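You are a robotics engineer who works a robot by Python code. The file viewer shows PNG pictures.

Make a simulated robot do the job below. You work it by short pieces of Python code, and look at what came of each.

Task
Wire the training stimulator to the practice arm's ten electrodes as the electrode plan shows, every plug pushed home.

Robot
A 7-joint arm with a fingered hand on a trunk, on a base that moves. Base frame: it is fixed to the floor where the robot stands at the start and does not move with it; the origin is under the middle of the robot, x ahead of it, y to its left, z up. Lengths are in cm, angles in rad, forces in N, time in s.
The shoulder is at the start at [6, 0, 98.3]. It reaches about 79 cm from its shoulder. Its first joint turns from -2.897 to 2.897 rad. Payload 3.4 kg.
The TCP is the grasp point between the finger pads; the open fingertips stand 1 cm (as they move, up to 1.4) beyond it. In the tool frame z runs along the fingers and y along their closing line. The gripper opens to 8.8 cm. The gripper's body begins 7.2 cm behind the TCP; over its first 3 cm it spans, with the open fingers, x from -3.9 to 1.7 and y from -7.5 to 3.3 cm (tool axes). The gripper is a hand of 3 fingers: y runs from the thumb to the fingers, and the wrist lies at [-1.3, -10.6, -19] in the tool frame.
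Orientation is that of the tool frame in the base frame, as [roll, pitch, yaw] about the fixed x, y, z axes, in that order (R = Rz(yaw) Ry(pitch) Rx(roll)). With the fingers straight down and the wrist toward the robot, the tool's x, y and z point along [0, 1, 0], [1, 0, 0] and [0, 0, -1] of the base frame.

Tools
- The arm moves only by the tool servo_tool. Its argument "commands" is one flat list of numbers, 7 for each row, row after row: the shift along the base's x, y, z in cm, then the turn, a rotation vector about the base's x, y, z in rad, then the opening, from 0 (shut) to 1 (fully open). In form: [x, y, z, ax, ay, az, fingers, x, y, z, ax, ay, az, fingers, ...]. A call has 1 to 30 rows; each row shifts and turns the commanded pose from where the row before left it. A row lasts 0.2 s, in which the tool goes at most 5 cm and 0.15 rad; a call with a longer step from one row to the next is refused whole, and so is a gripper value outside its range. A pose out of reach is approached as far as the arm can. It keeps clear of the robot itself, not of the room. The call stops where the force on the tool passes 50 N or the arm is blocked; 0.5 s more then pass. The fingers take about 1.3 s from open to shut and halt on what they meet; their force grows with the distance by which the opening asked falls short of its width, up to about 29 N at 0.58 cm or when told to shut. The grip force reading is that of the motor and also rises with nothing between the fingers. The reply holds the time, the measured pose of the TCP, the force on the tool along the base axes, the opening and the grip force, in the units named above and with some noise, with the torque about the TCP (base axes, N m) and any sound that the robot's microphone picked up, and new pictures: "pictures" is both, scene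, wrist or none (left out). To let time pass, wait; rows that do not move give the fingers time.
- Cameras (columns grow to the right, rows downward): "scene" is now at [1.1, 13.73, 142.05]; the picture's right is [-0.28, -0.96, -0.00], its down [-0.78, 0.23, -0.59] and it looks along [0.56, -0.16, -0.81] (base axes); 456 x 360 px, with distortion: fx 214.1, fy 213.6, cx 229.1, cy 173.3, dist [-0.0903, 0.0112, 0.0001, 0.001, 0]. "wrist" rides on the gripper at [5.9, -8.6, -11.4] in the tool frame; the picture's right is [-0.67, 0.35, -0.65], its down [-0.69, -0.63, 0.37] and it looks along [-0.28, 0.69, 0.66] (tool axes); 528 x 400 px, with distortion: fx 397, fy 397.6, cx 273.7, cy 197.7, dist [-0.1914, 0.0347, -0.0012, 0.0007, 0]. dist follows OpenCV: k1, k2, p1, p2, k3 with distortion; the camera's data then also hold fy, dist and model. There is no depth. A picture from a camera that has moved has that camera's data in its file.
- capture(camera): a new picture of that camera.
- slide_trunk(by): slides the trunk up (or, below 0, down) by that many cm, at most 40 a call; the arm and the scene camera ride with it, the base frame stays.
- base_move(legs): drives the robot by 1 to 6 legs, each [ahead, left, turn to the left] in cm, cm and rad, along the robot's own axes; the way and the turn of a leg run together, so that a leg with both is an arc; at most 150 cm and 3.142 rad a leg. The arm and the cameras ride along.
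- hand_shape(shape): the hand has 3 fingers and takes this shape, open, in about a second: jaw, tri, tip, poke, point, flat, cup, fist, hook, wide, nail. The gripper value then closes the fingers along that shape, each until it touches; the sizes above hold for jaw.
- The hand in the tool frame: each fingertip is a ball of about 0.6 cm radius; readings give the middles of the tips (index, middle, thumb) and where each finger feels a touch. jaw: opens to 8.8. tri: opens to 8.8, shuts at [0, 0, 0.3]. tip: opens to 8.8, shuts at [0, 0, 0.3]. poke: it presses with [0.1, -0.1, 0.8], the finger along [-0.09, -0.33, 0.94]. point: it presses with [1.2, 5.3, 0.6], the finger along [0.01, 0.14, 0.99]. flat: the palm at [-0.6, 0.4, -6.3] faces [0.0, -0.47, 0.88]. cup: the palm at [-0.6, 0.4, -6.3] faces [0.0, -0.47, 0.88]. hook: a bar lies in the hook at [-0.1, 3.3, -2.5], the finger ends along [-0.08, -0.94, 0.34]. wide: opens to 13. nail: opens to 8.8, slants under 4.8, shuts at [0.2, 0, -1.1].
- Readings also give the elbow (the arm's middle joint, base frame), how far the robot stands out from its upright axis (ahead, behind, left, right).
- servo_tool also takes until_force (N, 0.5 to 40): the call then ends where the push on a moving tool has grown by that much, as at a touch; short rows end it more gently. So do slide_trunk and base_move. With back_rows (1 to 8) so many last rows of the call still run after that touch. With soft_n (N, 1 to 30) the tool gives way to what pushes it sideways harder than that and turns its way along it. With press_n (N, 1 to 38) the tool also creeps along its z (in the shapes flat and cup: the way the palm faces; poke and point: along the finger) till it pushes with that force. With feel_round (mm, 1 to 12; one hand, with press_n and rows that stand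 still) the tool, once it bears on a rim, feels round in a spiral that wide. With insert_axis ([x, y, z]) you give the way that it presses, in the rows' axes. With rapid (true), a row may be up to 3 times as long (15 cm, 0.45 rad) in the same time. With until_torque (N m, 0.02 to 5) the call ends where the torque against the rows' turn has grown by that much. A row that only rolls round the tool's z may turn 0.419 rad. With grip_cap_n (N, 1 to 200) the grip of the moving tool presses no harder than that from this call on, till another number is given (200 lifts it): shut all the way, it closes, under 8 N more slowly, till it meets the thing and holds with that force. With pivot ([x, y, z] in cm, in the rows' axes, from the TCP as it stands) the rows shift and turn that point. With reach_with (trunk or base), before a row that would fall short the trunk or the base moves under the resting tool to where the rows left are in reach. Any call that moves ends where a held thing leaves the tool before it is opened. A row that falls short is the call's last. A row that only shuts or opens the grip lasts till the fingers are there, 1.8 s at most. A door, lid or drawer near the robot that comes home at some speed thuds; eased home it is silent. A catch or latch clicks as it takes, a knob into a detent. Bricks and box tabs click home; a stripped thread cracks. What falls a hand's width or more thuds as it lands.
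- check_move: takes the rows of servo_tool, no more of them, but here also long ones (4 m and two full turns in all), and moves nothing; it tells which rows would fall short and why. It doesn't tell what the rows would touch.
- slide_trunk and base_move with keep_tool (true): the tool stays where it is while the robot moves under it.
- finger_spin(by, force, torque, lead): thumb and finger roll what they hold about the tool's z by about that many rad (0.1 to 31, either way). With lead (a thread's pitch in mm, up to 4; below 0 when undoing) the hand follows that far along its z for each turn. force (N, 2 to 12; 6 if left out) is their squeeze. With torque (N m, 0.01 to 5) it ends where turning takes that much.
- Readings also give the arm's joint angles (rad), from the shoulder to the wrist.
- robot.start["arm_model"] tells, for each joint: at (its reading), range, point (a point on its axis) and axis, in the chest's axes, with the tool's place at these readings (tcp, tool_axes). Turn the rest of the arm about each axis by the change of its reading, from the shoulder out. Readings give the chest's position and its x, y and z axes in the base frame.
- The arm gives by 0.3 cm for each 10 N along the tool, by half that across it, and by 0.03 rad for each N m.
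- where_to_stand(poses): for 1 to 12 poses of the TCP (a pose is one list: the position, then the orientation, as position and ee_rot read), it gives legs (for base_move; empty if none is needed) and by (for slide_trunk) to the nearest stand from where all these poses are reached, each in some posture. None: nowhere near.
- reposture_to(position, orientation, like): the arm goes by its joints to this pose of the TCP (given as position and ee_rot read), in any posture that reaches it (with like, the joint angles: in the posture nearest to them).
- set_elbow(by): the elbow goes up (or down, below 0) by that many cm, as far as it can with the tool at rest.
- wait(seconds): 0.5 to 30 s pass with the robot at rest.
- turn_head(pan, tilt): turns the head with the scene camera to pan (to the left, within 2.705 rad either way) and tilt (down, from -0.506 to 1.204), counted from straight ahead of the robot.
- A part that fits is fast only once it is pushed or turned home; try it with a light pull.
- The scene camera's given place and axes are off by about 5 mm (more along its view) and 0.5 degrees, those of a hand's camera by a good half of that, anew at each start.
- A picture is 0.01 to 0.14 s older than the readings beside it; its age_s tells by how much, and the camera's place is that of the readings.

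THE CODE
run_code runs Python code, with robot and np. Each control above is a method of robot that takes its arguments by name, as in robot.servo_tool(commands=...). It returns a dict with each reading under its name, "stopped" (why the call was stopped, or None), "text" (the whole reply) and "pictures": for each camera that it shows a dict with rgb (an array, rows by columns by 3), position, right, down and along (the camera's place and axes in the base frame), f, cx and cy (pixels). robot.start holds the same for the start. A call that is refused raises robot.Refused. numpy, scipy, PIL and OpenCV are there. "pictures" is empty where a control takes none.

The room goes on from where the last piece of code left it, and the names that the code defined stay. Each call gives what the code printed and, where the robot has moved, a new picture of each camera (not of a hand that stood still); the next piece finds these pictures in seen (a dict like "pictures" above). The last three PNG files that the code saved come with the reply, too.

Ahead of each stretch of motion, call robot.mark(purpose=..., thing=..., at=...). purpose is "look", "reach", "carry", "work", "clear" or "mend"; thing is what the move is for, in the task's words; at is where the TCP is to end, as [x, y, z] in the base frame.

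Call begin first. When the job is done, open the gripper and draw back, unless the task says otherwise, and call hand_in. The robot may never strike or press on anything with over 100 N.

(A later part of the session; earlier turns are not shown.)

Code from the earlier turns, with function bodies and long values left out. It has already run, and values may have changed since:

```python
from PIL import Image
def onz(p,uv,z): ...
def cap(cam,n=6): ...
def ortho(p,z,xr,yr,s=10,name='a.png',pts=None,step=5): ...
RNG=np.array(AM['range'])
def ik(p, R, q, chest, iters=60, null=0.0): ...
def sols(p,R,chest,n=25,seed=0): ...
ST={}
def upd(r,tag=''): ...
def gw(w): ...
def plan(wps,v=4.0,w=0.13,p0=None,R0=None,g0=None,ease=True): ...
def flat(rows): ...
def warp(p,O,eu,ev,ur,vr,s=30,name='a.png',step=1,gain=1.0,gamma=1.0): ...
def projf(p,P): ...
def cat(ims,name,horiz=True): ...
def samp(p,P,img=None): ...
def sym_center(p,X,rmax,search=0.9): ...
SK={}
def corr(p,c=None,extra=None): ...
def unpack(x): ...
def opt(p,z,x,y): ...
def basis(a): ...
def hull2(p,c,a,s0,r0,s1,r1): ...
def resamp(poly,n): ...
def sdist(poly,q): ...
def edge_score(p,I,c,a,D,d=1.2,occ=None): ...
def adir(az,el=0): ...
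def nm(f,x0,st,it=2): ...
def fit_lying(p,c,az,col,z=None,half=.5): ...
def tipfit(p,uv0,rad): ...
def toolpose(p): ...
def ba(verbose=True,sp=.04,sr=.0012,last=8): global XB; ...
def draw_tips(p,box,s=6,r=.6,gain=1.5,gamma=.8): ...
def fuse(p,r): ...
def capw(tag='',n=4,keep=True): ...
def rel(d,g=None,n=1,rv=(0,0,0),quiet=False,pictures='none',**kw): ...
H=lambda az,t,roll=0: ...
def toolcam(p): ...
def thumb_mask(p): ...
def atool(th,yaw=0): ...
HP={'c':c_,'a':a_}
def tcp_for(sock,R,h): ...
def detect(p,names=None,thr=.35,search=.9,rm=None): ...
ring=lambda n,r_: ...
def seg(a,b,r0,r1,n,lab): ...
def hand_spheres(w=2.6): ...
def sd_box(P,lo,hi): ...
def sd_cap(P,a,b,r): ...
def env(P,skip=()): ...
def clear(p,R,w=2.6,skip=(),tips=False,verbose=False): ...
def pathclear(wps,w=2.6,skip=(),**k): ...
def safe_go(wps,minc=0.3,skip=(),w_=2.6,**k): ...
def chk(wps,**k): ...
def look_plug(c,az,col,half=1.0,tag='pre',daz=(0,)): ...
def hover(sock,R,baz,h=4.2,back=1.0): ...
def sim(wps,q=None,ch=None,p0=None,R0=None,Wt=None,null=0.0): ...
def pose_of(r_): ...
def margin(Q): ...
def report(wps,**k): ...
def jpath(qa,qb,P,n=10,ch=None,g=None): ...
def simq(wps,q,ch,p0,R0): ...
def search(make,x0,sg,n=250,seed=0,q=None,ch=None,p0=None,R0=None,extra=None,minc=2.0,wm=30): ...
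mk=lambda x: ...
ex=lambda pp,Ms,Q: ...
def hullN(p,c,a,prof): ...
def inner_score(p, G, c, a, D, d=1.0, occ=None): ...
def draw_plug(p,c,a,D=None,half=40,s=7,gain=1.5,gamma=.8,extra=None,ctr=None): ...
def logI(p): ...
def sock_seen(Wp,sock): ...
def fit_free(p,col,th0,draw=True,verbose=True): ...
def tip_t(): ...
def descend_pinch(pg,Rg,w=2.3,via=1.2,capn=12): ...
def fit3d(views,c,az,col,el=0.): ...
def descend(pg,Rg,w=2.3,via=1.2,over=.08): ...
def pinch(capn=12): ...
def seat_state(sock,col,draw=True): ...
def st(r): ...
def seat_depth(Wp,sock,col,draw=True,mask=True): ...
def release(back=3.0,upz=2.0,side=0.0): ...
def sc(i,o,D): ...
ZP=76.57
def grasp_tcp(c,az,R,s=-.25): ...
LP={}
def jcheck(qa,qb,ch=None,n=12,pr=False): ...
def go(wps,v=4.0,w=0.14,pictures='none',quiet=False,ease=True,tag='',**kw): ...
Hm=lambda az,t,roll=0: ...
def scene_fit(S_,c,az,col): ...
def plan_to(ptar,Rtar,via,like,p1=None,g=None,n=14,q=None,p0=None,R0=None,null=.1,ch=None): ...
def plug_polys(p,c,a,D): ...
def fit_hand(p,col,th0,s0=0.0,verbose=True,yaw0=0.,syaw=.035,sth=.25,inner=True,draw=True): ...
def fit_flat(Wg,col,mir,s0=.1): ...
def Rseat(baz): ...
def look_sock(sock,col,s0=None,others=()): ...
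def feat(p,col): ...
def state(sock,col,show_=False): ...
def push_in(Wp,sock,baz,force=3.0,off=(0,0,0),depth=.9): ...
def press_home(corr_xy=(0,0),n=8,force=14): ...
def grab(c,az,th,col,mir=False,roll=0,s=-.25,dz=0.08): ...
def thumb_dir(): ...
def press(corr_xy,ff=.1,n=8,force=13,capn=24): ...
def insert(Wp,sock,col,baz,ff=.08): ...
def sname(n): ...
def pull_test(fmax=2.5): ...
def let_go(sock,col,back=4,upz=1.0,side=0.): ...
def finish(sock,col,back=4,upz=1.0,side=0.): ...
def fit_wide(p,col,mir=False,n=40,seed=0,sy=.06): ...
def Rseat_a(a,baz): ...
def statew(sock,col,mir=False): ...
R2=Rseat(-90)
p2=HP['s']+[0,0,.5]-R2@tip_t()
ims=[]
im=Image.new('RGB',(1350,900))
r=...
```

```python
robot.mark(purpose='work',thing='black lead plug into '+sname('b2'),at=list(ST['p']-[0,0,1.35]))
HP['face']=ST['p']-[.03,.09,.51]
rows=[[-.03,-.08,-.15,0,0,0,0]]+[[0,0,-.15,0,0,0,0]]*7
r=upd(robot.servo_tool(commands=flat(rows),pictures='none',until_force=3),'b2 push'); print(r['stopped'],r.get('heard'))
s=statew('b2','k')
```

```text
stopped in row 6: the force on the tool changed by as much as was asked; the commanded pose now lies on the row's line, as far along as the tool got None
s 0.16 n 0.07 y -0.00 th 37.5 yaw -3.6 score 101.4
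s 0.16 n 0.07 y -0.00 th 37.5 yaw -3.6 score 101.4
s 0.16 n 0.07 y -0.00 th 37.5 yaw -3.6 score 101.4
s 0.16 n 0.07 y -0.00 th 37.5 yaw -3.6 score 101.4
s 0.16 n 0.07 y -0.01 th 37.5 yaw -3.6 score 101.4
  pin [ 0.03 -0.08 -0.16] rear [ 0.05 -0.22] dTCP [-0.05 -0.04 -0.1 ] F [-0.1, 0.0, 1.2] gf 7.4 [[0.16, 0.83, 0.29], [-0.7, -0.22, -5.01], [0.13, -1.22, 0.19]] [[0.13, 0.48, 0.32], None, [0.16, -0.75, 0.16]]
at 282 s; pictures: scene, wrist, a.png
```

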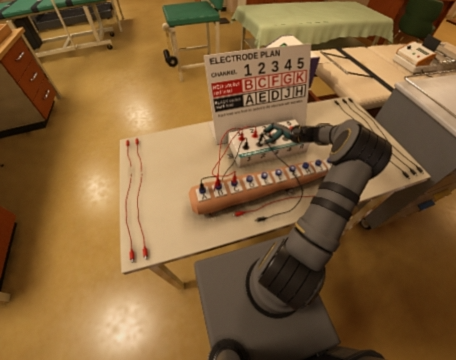

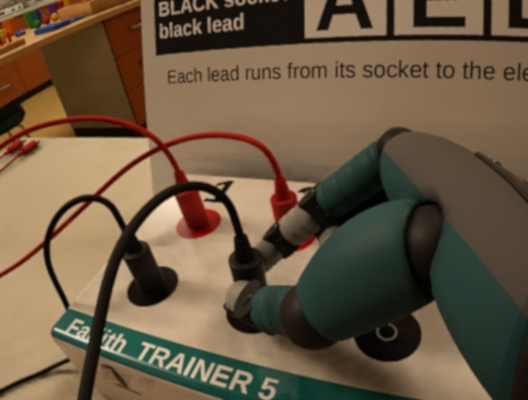

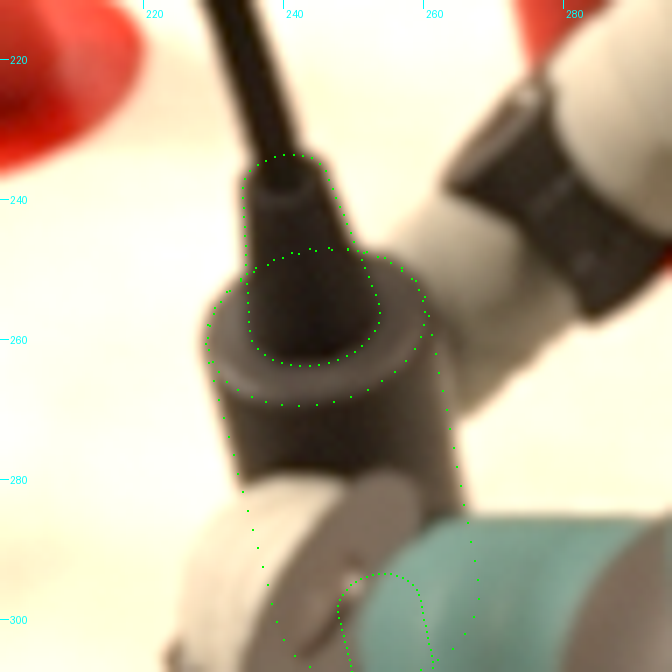

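```python
r=press([-.02,.11],ff=.08,capn=22)
s=statew('b2','k')
```

```text
press: no stop snap
s 0.08 n 0.06 y -0.01 th 35.1 yaw -3.5 score 99.7
s 0.08 n 0.06 y -0.01 th 35.1 yaw -3.5 score 99.7
s 0.08 n 0.06 y -0.01 th 35.1 yaw -3.5 score 99.7
s 0.08 n 0.06 y -0.01 th 35.1 yaw -3.5 score 99.7
s 0.08 n 0.06 y -0.01 th 35.1 yaw -3.4 score 99.7
  pin [ 0.06 -0.02 -0.8 ] rear [ 0.06 -0.04] dTCP [-0.08  0.08 -0.87] F [0.2, -1.2, 9.5] gf 22.2 [[0.16, 0.83, 0.29], [-0.7, -0.22, -5.01], [0.24, -1.1, 0.19]] [[0.17, 0.47, 0.34], None, [0.25, -0.75, 0.23]]
at 284 s; pictures: scene, wrist, a.png
```

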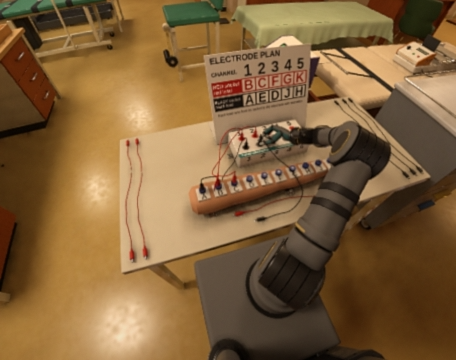

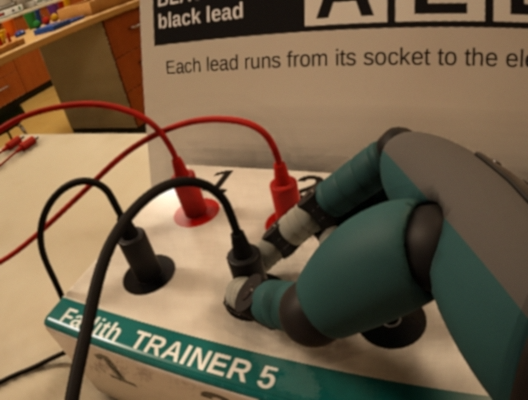

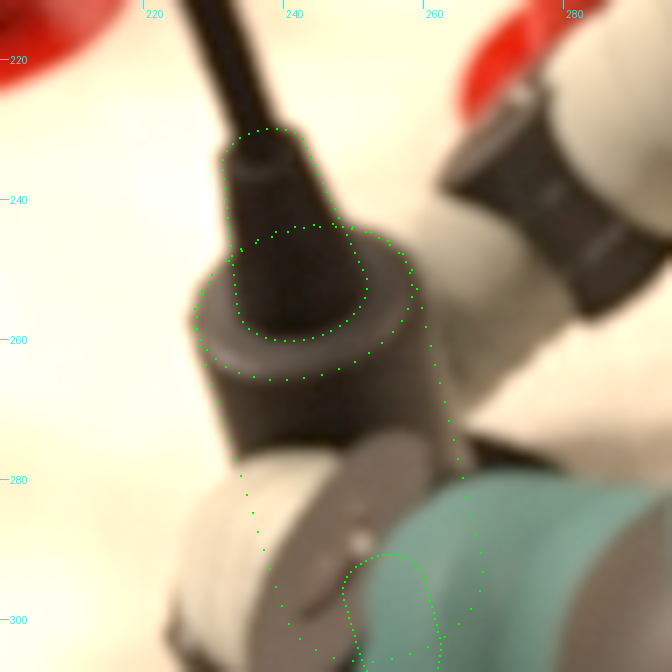

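```python
W=finish('b2','k',back=4,upz=1.5)
S15=cap('scene',8); ortho(corr(S15),ZP,(25,80),(-35,25),14,'b.png',step=5)
c,az,f=scene_fit(S15,[35.3,3.0],90,'k'); print(c,np.degrees(az),f)
```

```text
pull [0.5, -3.3] dTCP [-0.15  0.07 -0.72] 
b2 gap -0.08 score 98.5
released [60.86, -9.31, 87.73] [-0.2, -0.1, -0.4] None None
b2 gap 0.04 score 48.6
[34.273  3.174 76.57 ] 86.28347986978221 -13.951338455113396
at 288 s; pictures: scene, wrist, a.png, b.png
```

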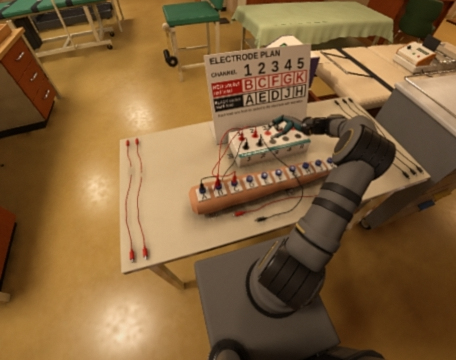

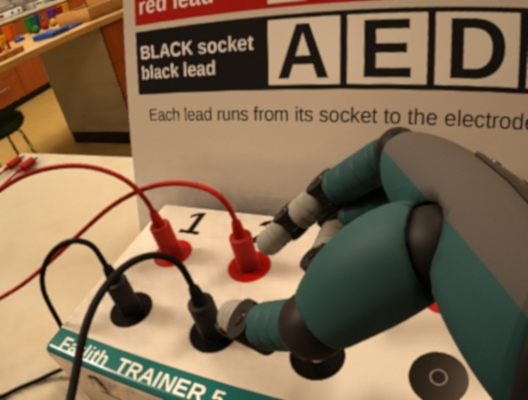

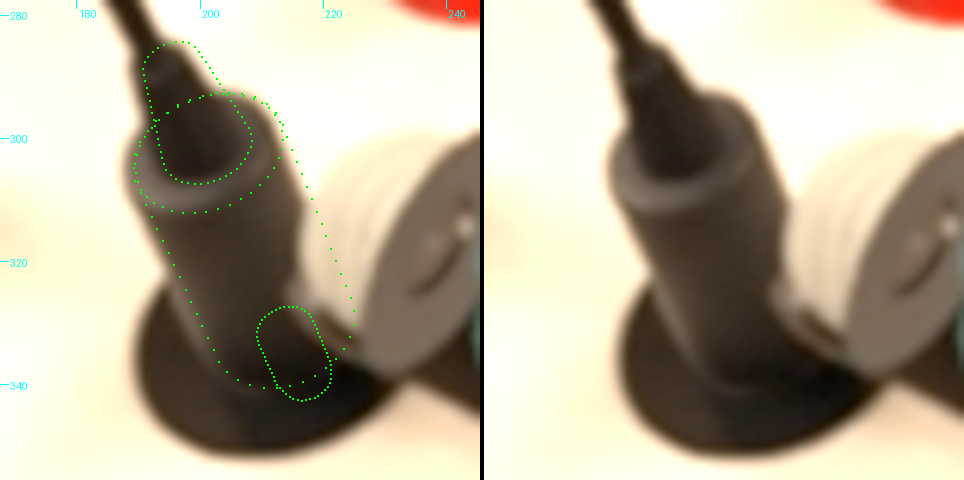

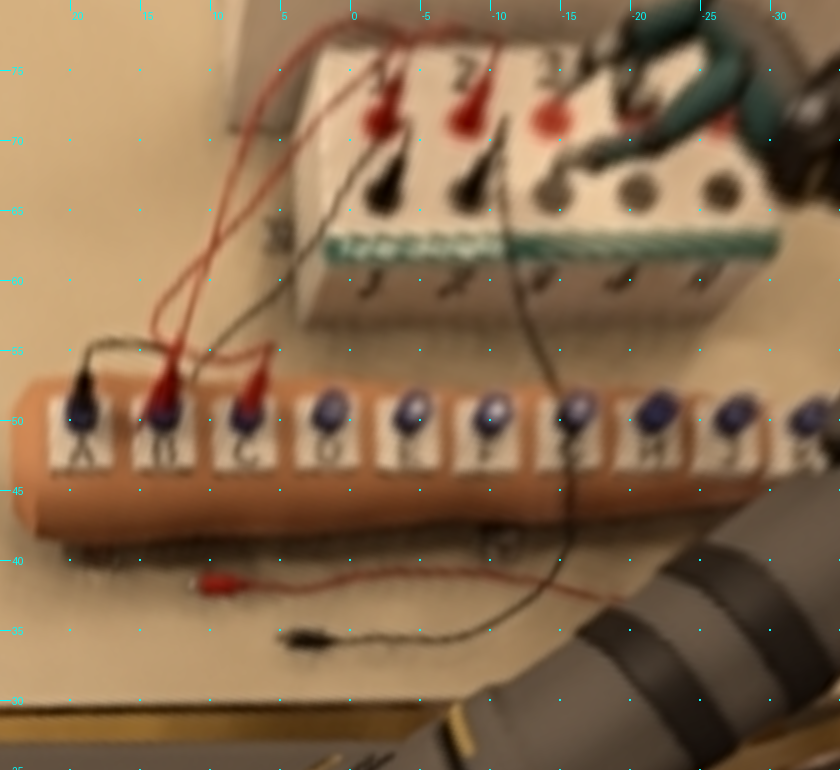

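```python
cK=c; az=88; Rg=Hm(az,42); pg=grasp_tcp(cK,az,Rg)
print([s.round(2) for s in sols(pg,Rg,ST['ch'],20)], clear(pg,Rg,2.3,verbose=True))
for like in ([.9,.6,0,2.4,.6,.3,.5],[.6,.5,0,2.4,-.5,-.3,1.0]):
  try:
    wp=plan_to(pg+[0,0,5],Rg,[[52,-14,97],[37,-3,93]],like,p1=ST['p']+[-.5,-1.5,3],g=gw(2.3))
    Q=report(wp+[(pg,Rg,None)]); print(pathclear(wp)); chk(wp+[(pg,Rg,None)])
  except AssertionError as e: print(e)
```

```text
[] [(1.5, 'table', 'mid'), (3.0, 'parm', 'idx'), (4.4, 'pads', 'idx')]
('ik', np.float64(0.20723773817904048), array([ 2.476,  0.648,  1.296,  2.566,  0.468,  0.634, -1.283]))
('ik', np.float64(0.18807851771500358), array([ 1.224,  0.165,  0.1  ,  2.566, -2.022, -1.029,  1.345]))
at 288 s; pictures: none, as the robot has not moved
```

```python
HPstd=dict(c=np.array([.1,-.18,.42]),a=atool(np.radians(34),0)); HPmir=dict(c=np.array([.2,-.2,.5]),a=atool(np.radians(140),0))
def seatpose(sock,baz,mir=False,h=0):
    H0=dict(HP); HP.update(HPmir if mir else HPstd); R=Rseat(baz); p=tcp_for(sock,R,h); HP.update(H0); return p,R
def pickpose(c,az,mir=False):
    R=Hm(az,42) if mir else H(az,32); return grasp_tcp(c,az,R),R
def S_(nm_,pr,ch):
    ss=[s for s in sols(pr[0],pr[1],ch,20) if s[1]>-.3 and abs(s[2])<1.3]
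    print(' ',nm_,'clr',clear(pr[0],pr[1],1.5),[list(s.round(1)) for s in ss])
for ch in ([8,-30,98.3,0],[8,-22,98.3,0]):
    print(ch)
    S_('K4 std',pickpose(cK,88),ch); S_('K4 mir',pickpose(cK,88,True),ch)
    for b in (160,180,-150): S_('E std %d'%b,seatpose('E',b,h=-.9),ch)
    for b in (180,-130): S_('E mir %d'%b,seatpose('E',b,True,h=-.9),ch)
    S_('K1n',pickpose([35,-59.7],180),ch); S_('b3',seatpose('b3',-90,h=-.9),ch); S_('K1f',pickpose([77,-50],-55),ch)
    S_('D std',seatpose('D',180,h=-.9),ch)
```

```text
[8, -30, 98.3, 0]
  K4 std clr -2.0 [[np.float64(0.3), np.float64(1.3), np.float64(1.3), np.float64(1.9), np.float64(-0.5), np.float64(0.9), np.float64(-2.3)], [np.float64(-1.2), np.float64(0.7), np.float64(-0.6), np.float64(1.9), np.float64(1.2), np.float64(1.4), np.float64(2.9)], [np.float64(-1.5), np.float64(1.1), np.float64(-1.1), np.float64(1.9), np.float64(1.6), np.float64(1.7), np.float64(2.8)]]
  K4 mir clr 1.5 []
  E std 160 clr 0.5 [[np.float64(-1.2), np.float64(0.9), np.float64(-0.0), np.float64(1.4), np.float64(-0.8), np.float64(1.7), np.float64(-2.6)], [np.float64(-1.1), np.float64(0.9), np.float64(0.1), np.float64(1.4), np.float64(2.3), np.float64(-1.8), np.float64(0.6)]]
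  E std 180 clr 0.5 [[np.float64(-1.0), np.float64(0.7), np.float64(0.2), np.float64(1.8), np.float64(-1.1), np.float64(1.5), np.float64(-2.6)]]
  E std -150 clr 0.5 [[np.float64(-0.9), np.float64(0.4), np.float64(0.3), np.float64(2.2), np.float64(-1.5), np.float64(1.2), np.float64(-2.5)], [np.float64(-1.4), np.float64(0.4), np.float64(-0.2), np.float64(2.2), np.float64(-1.4), np.float64(1.0), np.float64(-2.6)]]
  E mir 180 clr 0.8 [[np.float64(-0.8), np.float64(0.1), np.float64(0.0), np.float64(2.5), np.float64(0.1), np.float64(-0.5), np.float64(-1.1)], [np.float64(-1.6), np.float64(0.1), np.float64(-0.8), np.float64(2.5), np.float64(-0.0), np.float64(-0.5), np.float64(-1.0)], [np.float64(0.0), np.float64(0.1), np.float64(0.9), np.float64(2.5), np.float64(0.2), np.float64(-0.5), np.float64(-1.3)]]
  E mir -130 clr 0.7 [[np.float64(-0.2), np.float64(0.3), np.float64(0.2), np.float64(2.2), np.float64(1.4), np.float64(0.9), np.float64(2.8)], [np.float64(-1.0), np.float64(0.4), np.float64(-0.6), np.float64(2.2), np.float64(1.5), np.float64(1.2), np.float64(2.8)]]
  K1n clr 1.3 [[np.float64(0.9), np.float64(0.6), np.float64(0.4), np.float64(2.0), np.float64(-1.3), np.float64(1.1), np.float64(1.7)], [np.float64(0.7), np.float64(0.6), np.float64(0.1), np.float64(2.0), np.float64(2.0), np.float64(-1.0), np.float64(-1.4)], [np.float64(-0.1), np.float64(0.7), np.float64(-0.7), np.float64(2.0), np.float64(-0.6), np.float64(0.7), np.float64(1.4)], [np.float64(-0.5), np.float64(1.2), np.float64(-1.2), np.float64(2.0), np.float64(0.4), np.float64(0.7), np.float64(0.6)]]
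  b3 clr 0.6 [[np.float64(-0.1), np.float64(0.6), np.float64(-0.0), np.float64(2.0), np.float64(2.0), np.float64(0.8), np.float64(-1.4)], [np.float64(0.6), np.float64(0.7), np.float64(0.7), np.float64(2.0), np.float64(1.9), np.float64(0.4), np.float64(-1.7)], [np.float64(1.0), np.float64(1.2), np.float64(1.2), np.float64(2.0), np.float64(0.4), np.float64(-0.1), np.float64(-0.5)], [np.float64(-0.6), np.float64(0.7), np.float64(-0.7), np.float64(2.0), np.float64(2.2), np.float64(1.1), np.float64(-1.2)]]
  K1f clr 1.6 [[np.float64(0.3), np.float64(1.1), np.float64(-0.0), np.float64(1.1), np.float64(1.0), np.float64(0.3), np.float64(-2.0)], [np.float64(0.8), np.float64(1.3), np.float64(0.9), np.float64(1.1), np.float64(2.1), np.float64(-0.4), np.float64(2.5)], [np.float64(0.6), np.float64(1.1), np.float64(0.4), np.float64(1.1), np.float64(0.1), np.float64(0.2), np.float64(-1.4)], [np.float64(0.8), np.float64(1.3), np.float64(0.9), np.float64(1.1), np.float64(-1.0), np.float64(0.3), np.float64(-0.7)], [np.float64(0.1), np.float64(1.1), np.float64(-0.6), np.float64(1.1), np.float64(1.5), np.float64(0.5), np.float64(-2.1)]]
  D std clr 0.5 [[np.float64(-1.1), np.float64(0.8), np.float64(0.2), np.float64(1.5), np.float64(-1.1), np.float64(1.6), np.float64(-2.7)]]
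[8, -22, 98.3, 0]
  K4 std clr -2.0 [[np.float64(-0.9), np.float64(0.6), np.float64(-0.5), np.float64(2.1), np.float64(1.0), np.float64(1.3), np.float64(2.7)]]
  K4 mir clr 1.5 []
  E std 160 clr 0.5 [[np.float64(-1.1), np.float64(0.6), np.float64(-0.1), np.float64(1.8), np.float64(-0.8), np.float64(1.5), np.float64(-2.5)], [np.float64(-1.1), np.float64(0.6), np.float64(0.0), np.float64(1.8), np.float64(2.3), np.float64(-1.6), np.float64(0.6)]]
  E std 180 clr 0.5 [[np.float64(-0.8), np.float64(0.5), np.float64(0.3), np.float64(2.1), np.float64(-1.2), np.float64(1.4), np.float64(-2.5)]]
  E std -150 clr 0.5 [[np.float64(-0.7), np.float64(0.2), np.float64(0.3), np.float64(2.5), np.float64(-1.7), np.float64(1.1), np.float64(-2.4)]]
  E mir 180 clr 0.8 []
  E mir -130 clr 0.7 [[np.float64(-0.0), np.float64(0.2), np.float64(0.1), np.float64(2.3), np.float64(1.2), np.float64(1.1), np.float64(2.8)], [np.float64(-0.9), np.float64(0.3), np.float64(-0.8), np.float64(2.3), np.float64(1.4), np.float64(1.3), np.float64(2.7)]]
  K1n clr 1.3 [[np.float64(0.7), np.float64(0.7), np.float64(-0.0), np.float64(1.8), np.float64(-1.1), np.float64(0.9), np.float64(1.5)], [np.float64(-0.2), np.float64(1.3), np.float64(-1.2), np.float64(1.8), np.float64(0.5), np.float64(0.7), np.float64(0.4)], [np.float64(1.0), np.float64(0.7), np.float64(0.4), np.float64(1.8), np.float64(1.8), np.float64(-1.1), np.float64(-1.6)]]
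  b3 clr 0.6 [[np.float64(0.1), np.float64(0.6), np.float64(-0.0), np.float64(2.0), np.float64(1.8), np.float64(0.9), np.float64(-1.3)], [np.float64(0.8), np.float64(0.8), np.float64(0.8), np.float64(2.0), np.float64(1.5), np.float64(0.5), np.float64(-1.4)], [np.float64(1.1), np.float64(1.1), np.float64(1.1), np.float64(2.0), np.float64(0.9), np.float64(0.2), np.float64(-1.0)], [np.float64(-0.4), np.float64(0.7), np.float64(-0.7), np.float64(2.0), np.float64(2.0), np.float64(1.2), np.float64(-1.2)]]
  K1f clr 1.6 [[np.float64(0.4), np.float64(1.3), np.float64(-0.3), np.float64(0.7), np.float64(1.1), np.float64(0.6), np.float64(-1.9)], [np.float64(0.6), np.float64(1.3), np.float64(0.2), np.float64(0.7), np.float64(0.5), np.float64(0.5), np.float64(-1.7)], [np.float64(0.7), np.float64(1.3), np.float64(0.6), np.float64(0.7), np.float64(-0.2), np.float64(0.5), np.float64(-1.4)]]
  D std clr 0.5 [[np.float64(-1.0), np.float64(0.6), np.float64(0.3), np.float64(1.9), np.float64(-1.1), np.float64(1.5), np.float64(-2.5)]]
at 288 s; pictures: none, as the robot has not moved
```

```python
print(ST['r']['text'])
robot.mark(purpose='look',thing='floor to the right of the robot, before driving',at=list(ST['p']))
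r=robot.turn_head(pan=-1.0,tilt=1.1); upd(r)
Sf=cap('scene',4); Image.fromarray(Sf['rgb']).resize((1140,900),Image.LANCZOS).save('a.png')
ortho(corr(Sf),0,(-60,70),(-110,20),6,'b.png',step=10)
```

```text
t: 287.8
position: [60.86, -9.31, 87.73]
ee_rot: [3.044, -0.96, 1.652]
wrist_force: [-0.2, -0.1, -0.4]
torque: [-0.02, -0.03, -0.02]
grip_width: 2.56
grasp_force: 0.0
shape: tip
fingertips: [[-0.06, 1.88, 0.38], [-0.67, -0.43, -4.01], [0.01, -2.04, 0.36]]
joint angles: [0.97, 0.89, 0.319, 1.354, 0.995, 1.183, -0.976]
elbow: [27.75, -9.91, 112.43]
joints allow a turn about the tool's z of: [2.094, -0.873]
trunk travel left (down, up): [-46.0, 13.0]
robot x, y, heading: [8.31, 7.7, 0.0]
stands out: [56.5, 27.6, 27.9, 38.8]
chest position: [8.25, 7.96, 98.67]
chest axes: [[1.0, 0.0, 0.0002], [0.0, 1.0, 0.0001], [-0.0002, -0.0001, 1.0]]
head pan, tilt: [-0.283, 0.944]
at 289 s; pictures: scene, wrist, a.png, b.png
```

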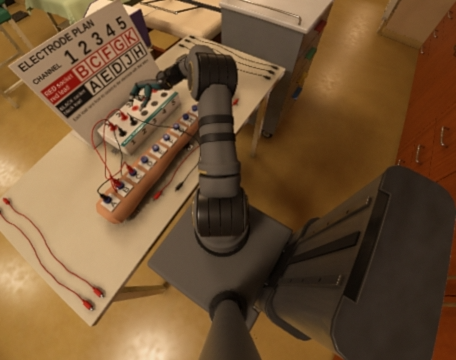

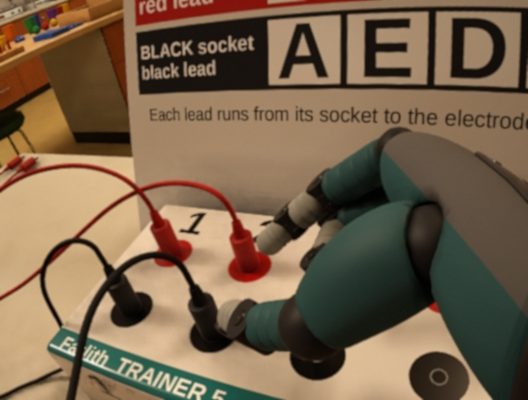

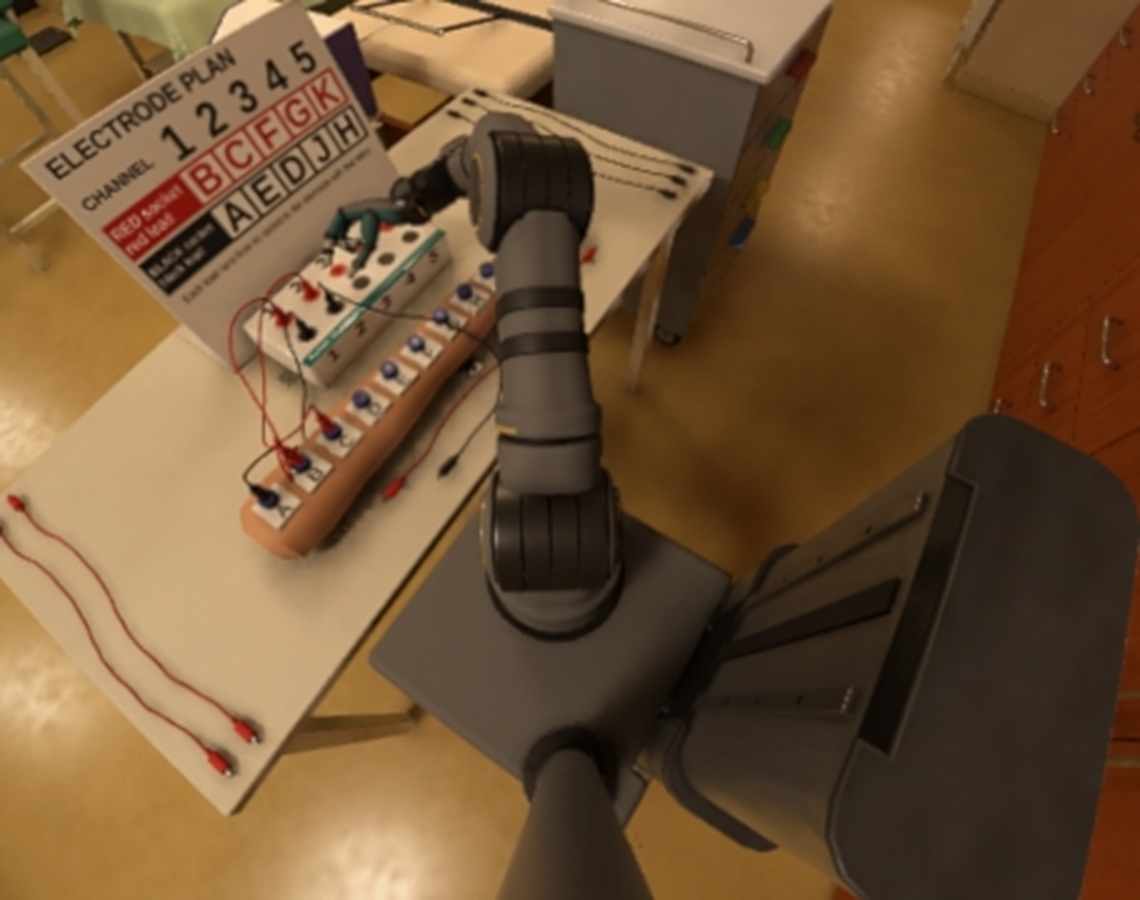

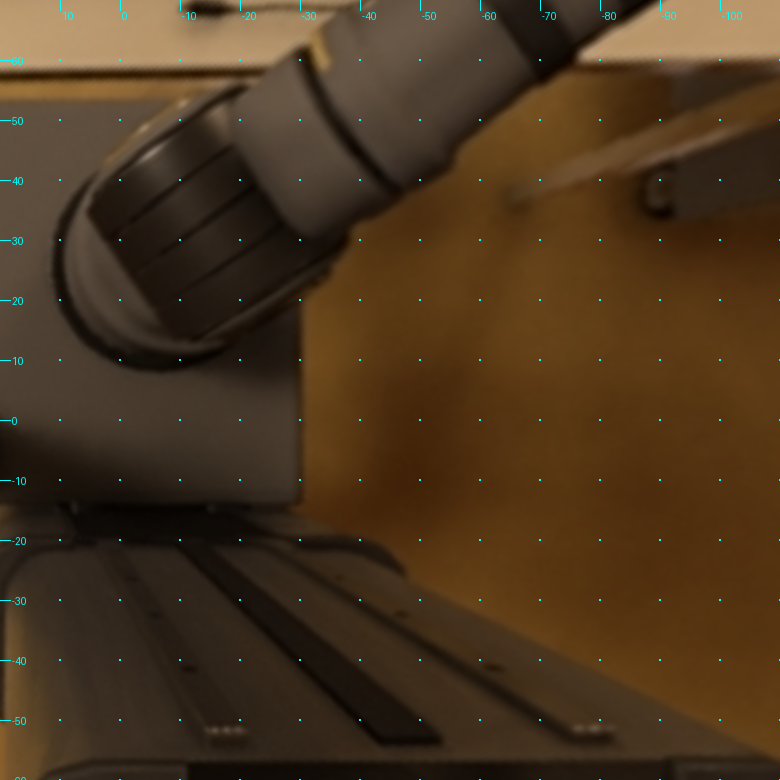

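```python
ch=[3,-31,98.6,0]; dB=np.array([3,-31,98.6])-ST['ch'][:3]; p0=ST['p']+dB
def S_(nm_,pr,ch):
    ss=[s for s in sols(pr[0],pr[1],ch,20) if s[1]>-.3 and abs(s[2])<1.3]
    print(' ',nm_,'clr',clear(pr[0],pr[1],1.5),[s.round(1).tolist() for s in ss])
pg,Rg=pickpose(cK,88,True); S_('K4 mir',(pg,Rg),ch); S_('K4 mir+5',(pg+[0,0,5],Rg),ch)
for b in (180,-150,-130): S_('E mir %d'%b,seatpose('E',b,True,h=-.9),ch)
```

```text
K4 mir clr 1.5 [[0.0, 0.8, 0.9, 2.4, 0.5, -1.0, 0.2], [-2.3, 1.4, -1.2, 2.4, 2.8, 0.8, -0.4]]
  K4 mir+5 clr 4.2 [[-0.1, 0.4, 0.9, 2.5, 0.6, -0.7, 0.4]]
  E mir 180 clr 0.8 [[-0.9, 0.2, -0.2, 2.3, -0.2, -0.4, -0.9], [0.0, 0.3, 0.8, 2.3, 0.1, -0.4, -1.4], [-1.4, 0.3, -0.7, 2.3, -0.4, -0.5, -0.6], [-1.5, 0.3, -0.8, 2.3, 2.8, 0.5, 2.5]]
  E mir -150 clr 0.7 [[0.5, 0.5, 1.0, 2.2, 1.6, 0.4, 2.7], [-0.6, 0.3, -0.2, 2.2, 1.8, 0.8, 2.8]]
  E mir -130 clr 0.7 [[-0.4, 0.4, -0.0, 2.0, 1.4, 1.0, 2.9]]
at 289 s; pictures: none, as the robot has not moved
```

```python
def fam(p,R,ch,n=60,seed=1):
    rs=np.random.RandomState(seed); out=[]; ch=np.array(ch,float)
    w=p+R@np.array([-1.3,-10.6,-19])-(ch[:3]+[6,0,0]); q1=-np.arctan2(w[1],w[0])
    for i in range(n):
        q0=np.array([q1,.5,0,2.0,rs.uniform(-2.7,2.7),rs.uniform(-1.6,1.6),rs.uniform(-2.9,2.9)])
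        q,e=ik(p,R,q0,ch,60,0.)
        if e<2e-3 and abs(q[2])<1.1 and q[1]>-.3: out.append(q)
    out.sort(key=lambda q:abs(q[2])); res=[]
    for q in out:
        if not any(np.sign(q[5])==np.sign(o[5]) and abs(q[6]-o[6])<2 and abs(q[4]-o[4])<2 for o in res): res.append(q)
    return [q.round(2).tolist() for q in res]
print(RNG.T)
print(fam(pg,Rg,ch)); print(fam(pg+[0,0,5],Rg,ch))
for b in (180,-150,-130,-115): print(b,fam(*seatpose('E',b,True,h=-.9),ch))
print('K1n',fam(*pickpose([35,-59.7],180),ch))
print('b3',fam(*seatpose('b3',-90,h=-.9),ch))
print('K1f',fam(*pickpose([74.6,-42],-62),ch))
for b in (160,180,-160): print('D',b,fam(*seatpose('D',b,h=-.9),ch))
```

```text
[[-2.862 -1.466 -2.566  0.035 -2.862 -2.007 -3.002]
 [ 2.862  2.059  2.566  2.566  2.862  2.007  3.002]]
[[-0.94, 0.49, 0.03, 2.45, 0.33, -0.75, 0.89], [-0.9, 0.49, 0.06, 2.45, -2.8, 0.75, -2.28]]
[[-0.94, 0.27, 0.02, 2.49, 0.41, -0.58, 0.79], [-0.99, 0.27, -0.03, 2.49, -2.74, 0.58, -2.33]]
180 [[-0.75, 0.22, -0.04, 2.31, -0.15, -0.42, -0.99], [-1.4, 0.29, -0.71, 2.31, 2.78, 0.46, 2.49], [0.23, 0.38, 0.98, 2.31, -2.86, 0.44, 1.49]]
-150 [[-0.44, 0.3, 0.0, 2.18, -1.37, -0.73, -0.33], [-0.47, 0.3, -0.04, 2.18, 1.77, 0.74, 2.81]]
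-130 [[-0.33, 0.44, 0.01, 1.96, 1.35, 1.01, 2.9], [-0.31, 0.44, 0.03, 1.96, -1.8, -1.0, -0.23], [0.56, 0.77, 1.08, 1.96, 0.65, 0.58, -3.0]]
-115 [[-0.31, 0.57, -0.01, 1.75, 1.14, 1.24, 2.92], [-0.33, 0.57, -0.03, 1.75, -1.99, -1.24, -0.23], [0.44, 0.84, 0.96, 1.75, 0.49, 0.9, -3.0]]
K1n [[0.48, 0.66, 0.0, 1.85, 2.15, -1.06, -1.53], [0.46, 0.66, -0.02, 1.85, -0.98, 1.05, 1.61]]
b3 [[-0.07, 0.73, -0.0, 1.75, -1.2, -0.72, 1.88], [-0.03, 0.73, 0.05, 1.75, 1.92, 0.7, -1.28]]
K1f [[0.15, 1.08, 0.0, 1.08, 0.1, 0.16, -0.92], [0.12, 1.08, -0.06, 1.08, -2.86, -0.17, 2.09], [0.21, 1.08, 0.12, 1.08, 2.86, -0.17, 2.52]]
D 160 [[-1.12, 1.24, 0.02, 0.69, -0.89, 1.93, -2.88], [-1.15, 1.24, -0.06, 0.69, 2.32, -1.91, 0.25]]
D 180 [[-1.17, 0.9, -0.02, 1.31, -1.0, 1.53, -2.82], [-1.14, 0.9, 0.04, 1.31, 2.1, -1.55, 0.34], [-1.78, 1.24, -1.08, 1.31, -0.09, 1.25, 3.0]]
D -160 [[-1.15, 0.68, 0.01, 1.72, -1.26, 1.22, -2.76], [-1.18, 0.68, -0.02, 1.72, 1.89, -1.21, 0.38], [-1.97, 1.08, -1.09, 1.72, -0.3, 0.78, 3.0]]
at 289 s; pictures: none, as the robot has not moved
```

```python
robot.mark(purpose='reach',thing='free plug of the black lead of channel 2',at=list(pg))
r=upd(robot.base_move(legs=[[-5.3,-38.7,0]])); print(r['t'],r['stopped'],r['robot x, y, heading'],r['chest position'],r['position'])
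r=upd(robot.turn_head(pan=.1,tilt=.92))
S16=cap('scene',8); Image.fromarray(S16['rgb']).resize((1368,1080),Image.LANCZOS).save('a.png')
ortho(corr(S16),ZP,(25,90),(-75,25),10,'b.png',step=5)
```

```text
291.8 None [2.68, -30.54, 0.004] [3.04, -30.42, 98.44] [55.66, -47.45, 87.79]
at 294 s; pictures: scene, wrist, a.png, b.png
```

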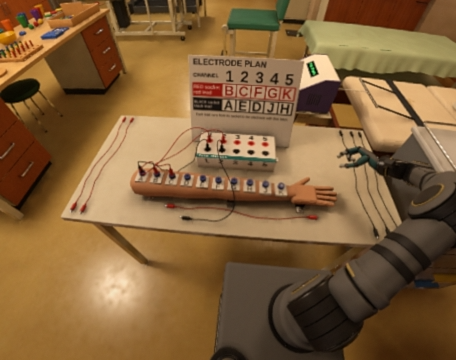

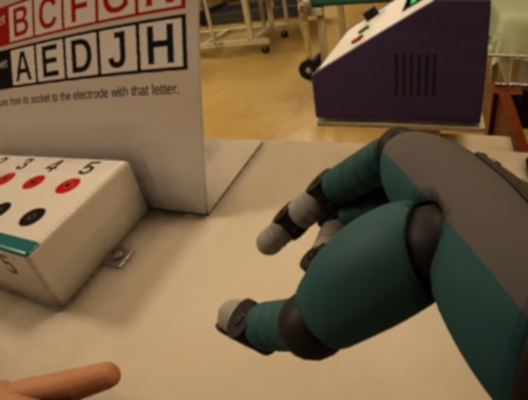

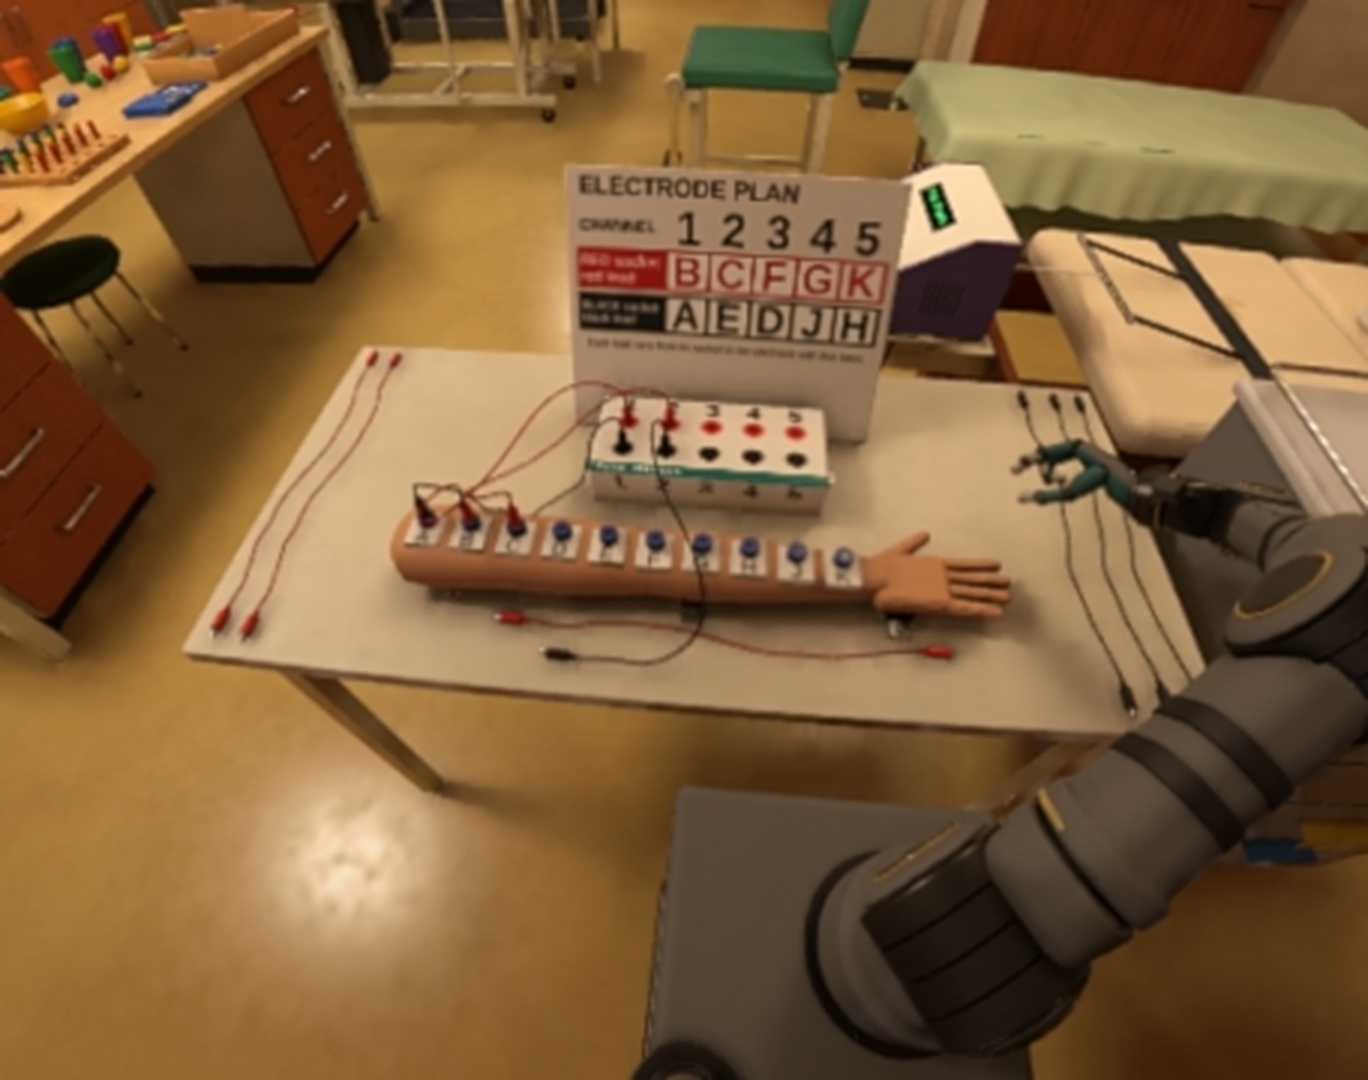

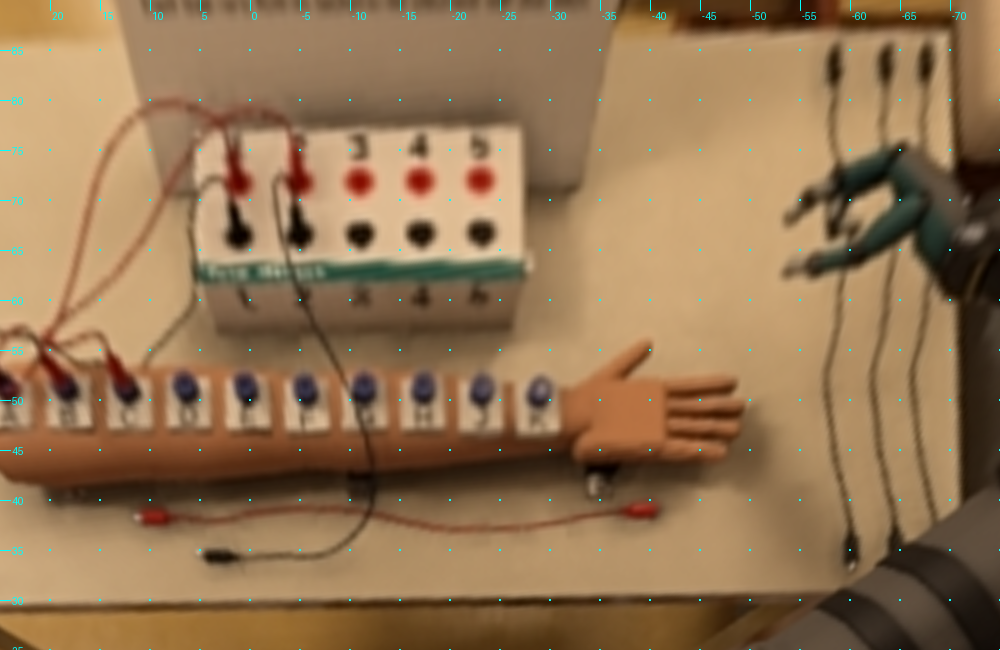

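```python
q=corr(S16); o,im=detect(q,['r3','r4','r5','b3','b4','b5'],thr=.5)
for n in o: print(n,(onz(q,o[n],SK[n][2])-SK[n]).round(2))
def tri2(obs):
    A=np.zeros((3,3));b=np.zeros(3)
    for p,uv in obs:
        d=onz(p,np.array(uv,float),0)-p['position']; d/=np.linalg.norm(d); M=np.eye(3)-np.outer(d,d); A+=M; b+=M@p['position']
    return np.linalg.solve(A,b)
P=tri2([(corr(Sf),(221,4)),(q,(412,128))]); print('cart corner',P, onz(corr(Sf),np.array([308,31.]),P[2]))
c,az,f=scene_fit(S16,[34.3,3.2],88,'k'); print(c,np.degrees(az),f); cK=.5*(cK+c)
for nm_,c0,a0,col in (('K1n',[35,-60],180,'k'),('K1f',[83,-58.5],0,'k'),('K2f',[83,-63.5],0,'k'),('K3f',[83,-67.5],0,'k')):
    c,az,f=scene_fit(S16,c0,a0,col); print(nm_,c,np.degrees(az),f); LP[nm_]=(c,np.degrees(az))
pg,Rg=pickpose(cK,88,True)
wp=plan_to(pg+[0,0,5],Rg,[[45,-32,95],[36,-8,92]],[-.94,.27,.02,2.49,.41,-.58,.79],g=gw(2.3))
Q=report(wp+[(pg,Rg,None)]); print(pathclear(wp)); chk(wp+[(pg,Rg,None)])
```

```text
r3 [-0.01 -0.03  0.  ]
r4 [-0.02 -0.04  0.  ]
r5 [-0.01 -0.04  0.  ]
b3 [-0.05 -0.05  0.  ]
b4 [-0.03 -0.07  0.  ]
b5 [-0.03 -0.08  0.  ]
cart corner [ 72.3   -78.524  91.459] [ 27.739 -78.956  91.459]
[34.331  3.221 76.57 ] 86.89532414058083 -14.683119376548593
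K1n [ 35.007 -60.074  76.57 ] 182.8156449184007 -13.883871727041221
K1f [ 83.59  -58.374  76.57 ] 3.0070414591230064 -7.497822705241795
K2f [ 83.733 -63.532  76.57 ] 2.770761536212957 -6.925246781020354
K3f [ 83.812 -67.514  76.57 ] 1.8620956836012679 -6.983100734565048
end [-0.08  0.7   0.82  2.47  0.43 -0.92  0.34] err 0.000 margin [1.9  0.9  1.49 0.02 1.86 0.83 2.08] dq 0.22 elbow [ 27. -26. 117.] minel 114
[(4.0, 17, 'pads', 'idx'), (4.2, 16, 'pads', 'idx'), (5.5, 15, 'pads', 'idx')]
18 every row is in reach
at 294 s; pictures: scene, wrist
```

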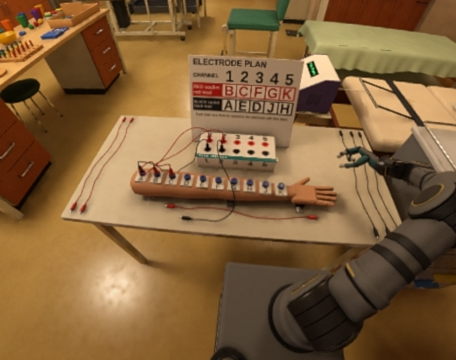

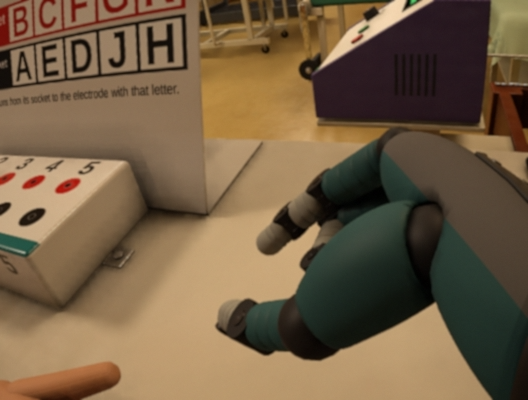

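```python
_env0=env
def env(P,skip=()):
    D=_env0(P,skip); D['cart']=sd_box(P,[27,-140,0],[73,-78,96]); return D
wp=plan_to(pg+[0,0,5],Rg,[[50,-26,96],[38,-1,91]],[-.94,.27,.02,2.49,.41,-.58,.79],g=gw(2.3))
Q=report(wp+[(pg,Rg,None)])
r=safe_go(wp)
c,az,Wp=look_plug(cK,88,'k',daz=(-8,0,8),half=.5)
```

```text
end [ 1.29 -0.73  2.29  2.47  0.02 -0.67  1.65] err 0.000 margin [1.57 0.74 0.27 0.06 1.89 0.84 1.35] dq 0.20 elbow [  6. -11. 116.] minel 114
17 every row is in reach
clearance [(3.9, 16, 'pads', 'idx'), (4.0, 17, 'pads', 'idx'), (4.6, 15, 'pads', 'idx')]
t 298.2 rows 17 stop None p [34.47, 2.82, 81.95] err [0.14 0.13 0.04] [-0.004  0.004  0.001] F [0.6, 0.3, 0.1] w 2.24 gf 0.1 q [ 1.16 -0.51  2.1   2.51 -0.05 -0.51  1.56] 
plug [34.461  3.296 76.57 ] az 87.2 score 36.7
at 298 s; pictures: scene, wrist, a.png
```

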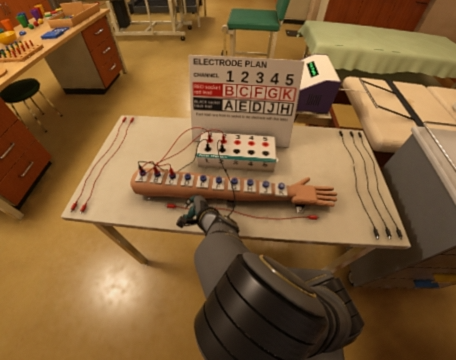

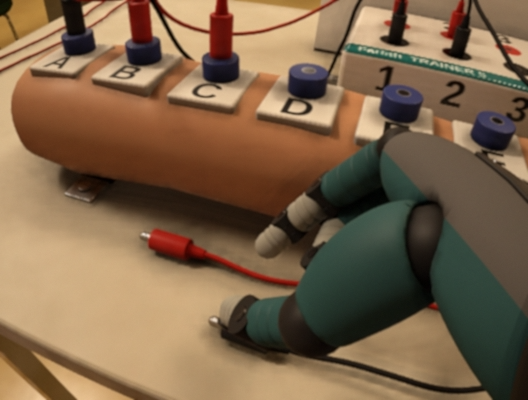

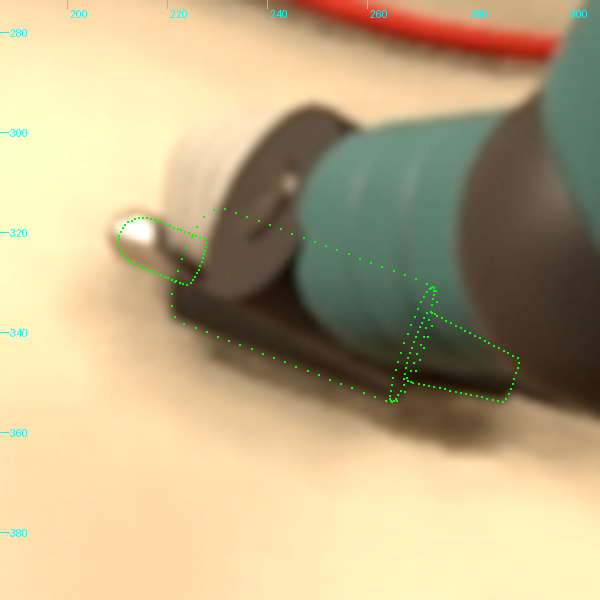

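```python
cK2=np.array([34.43,3.28,ZP]); azK=87.2
pg,Rg=pickpose(cK2,azK,True); qg=sim([(pg,Rg,0)])[0][-1]; print(qg, chk([(pg,Rg,None)])['text'][:80])
for b,like in ((-150,[.4,.45,.9,2.18,-1.5,-.45,-.4]),(-130,[.3,.55,.7,1.96,-2.1,-.7,-.1]),(180,[0,.3,.8,2.3,.1,-.4,-1.4])):
    ph,Ri=seatpose('E',b,True,h=2.2); ph=ph+[-1.5,0,0]
    for via in ([[39,6,92],[43,6,98]],[[40,3,92],[43,1,96]]):
        try:
            w2=plan_to(ph,Ri,via,like,p1=pg+[0,0,4],g=0,q=qg,p0=pg,R0=Rg,null=0)
            print(b,end=' '); report(w2,q=qg,p0=pg,R0=Rg)
        except AssertionError as e: print(e)
```

```text
2 every row is in reach
[ 1.29  -0.749  2.292  2.463  0.027 -0.666  1.664] every row is in reach
fingertips at the last pose, as now bent (base frame): [[3
-150 end [ 1.5  -0.56  1.81  2.24 -1.23 -1.16 -0.1 ] err 0.000 margin [1.36 0.81 0.34 0.06 1.61 0.85 1.37] dq 0.10 elbow [ 11. -16. 120.] minel 118
-150 end [ 1.47 -0.64  1.76  2.24 -1.19 -1.22 -0.07] err 0.000 margin [1.39 0.81 0.34 0.06 1.63 0.78 1.37] dq 0.09 elbow [ 11. -14. 119.] minel 118
-130 end [ 1.72 -0.89  1.79  2.03 -1.27 -1.7  -0.16] err 0.000 margin [1.14 0.58 0.34 0.05 1.59 0.31 1.37] dq 0.09 elbow [ 15. -10. 115.] minel 115
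-130 end [ 1.7  -0.96  1.74  2.03 -1.21 -1.76 -0.13] err 0.000 margin [1.16 0.5  0.34 0.05 1.65 0.24 1.37] dq 0.09 elbow [ 15.  -9. 113.] minel 113
180 end [ 1.02 -0.81  1.58  2.36 -0.84 -0.73  0.27] err 0.000 margin [1.62 0.66 0.34 0.06 1.93 1.28 1.37] dq 0.09 elbow [  2. -12. 117.] minel 117
180 end [ 1.02 -0.87  1.56  2.36 -0.85 -0.77  0.32] err 0.000 margin [1.62 0.59 0.34 0.06 1.93 1.23 1.37] dq 0.09 elbow [  2. -11. 115.] minel 115
at 298 s; pictures: scene, wrist
```

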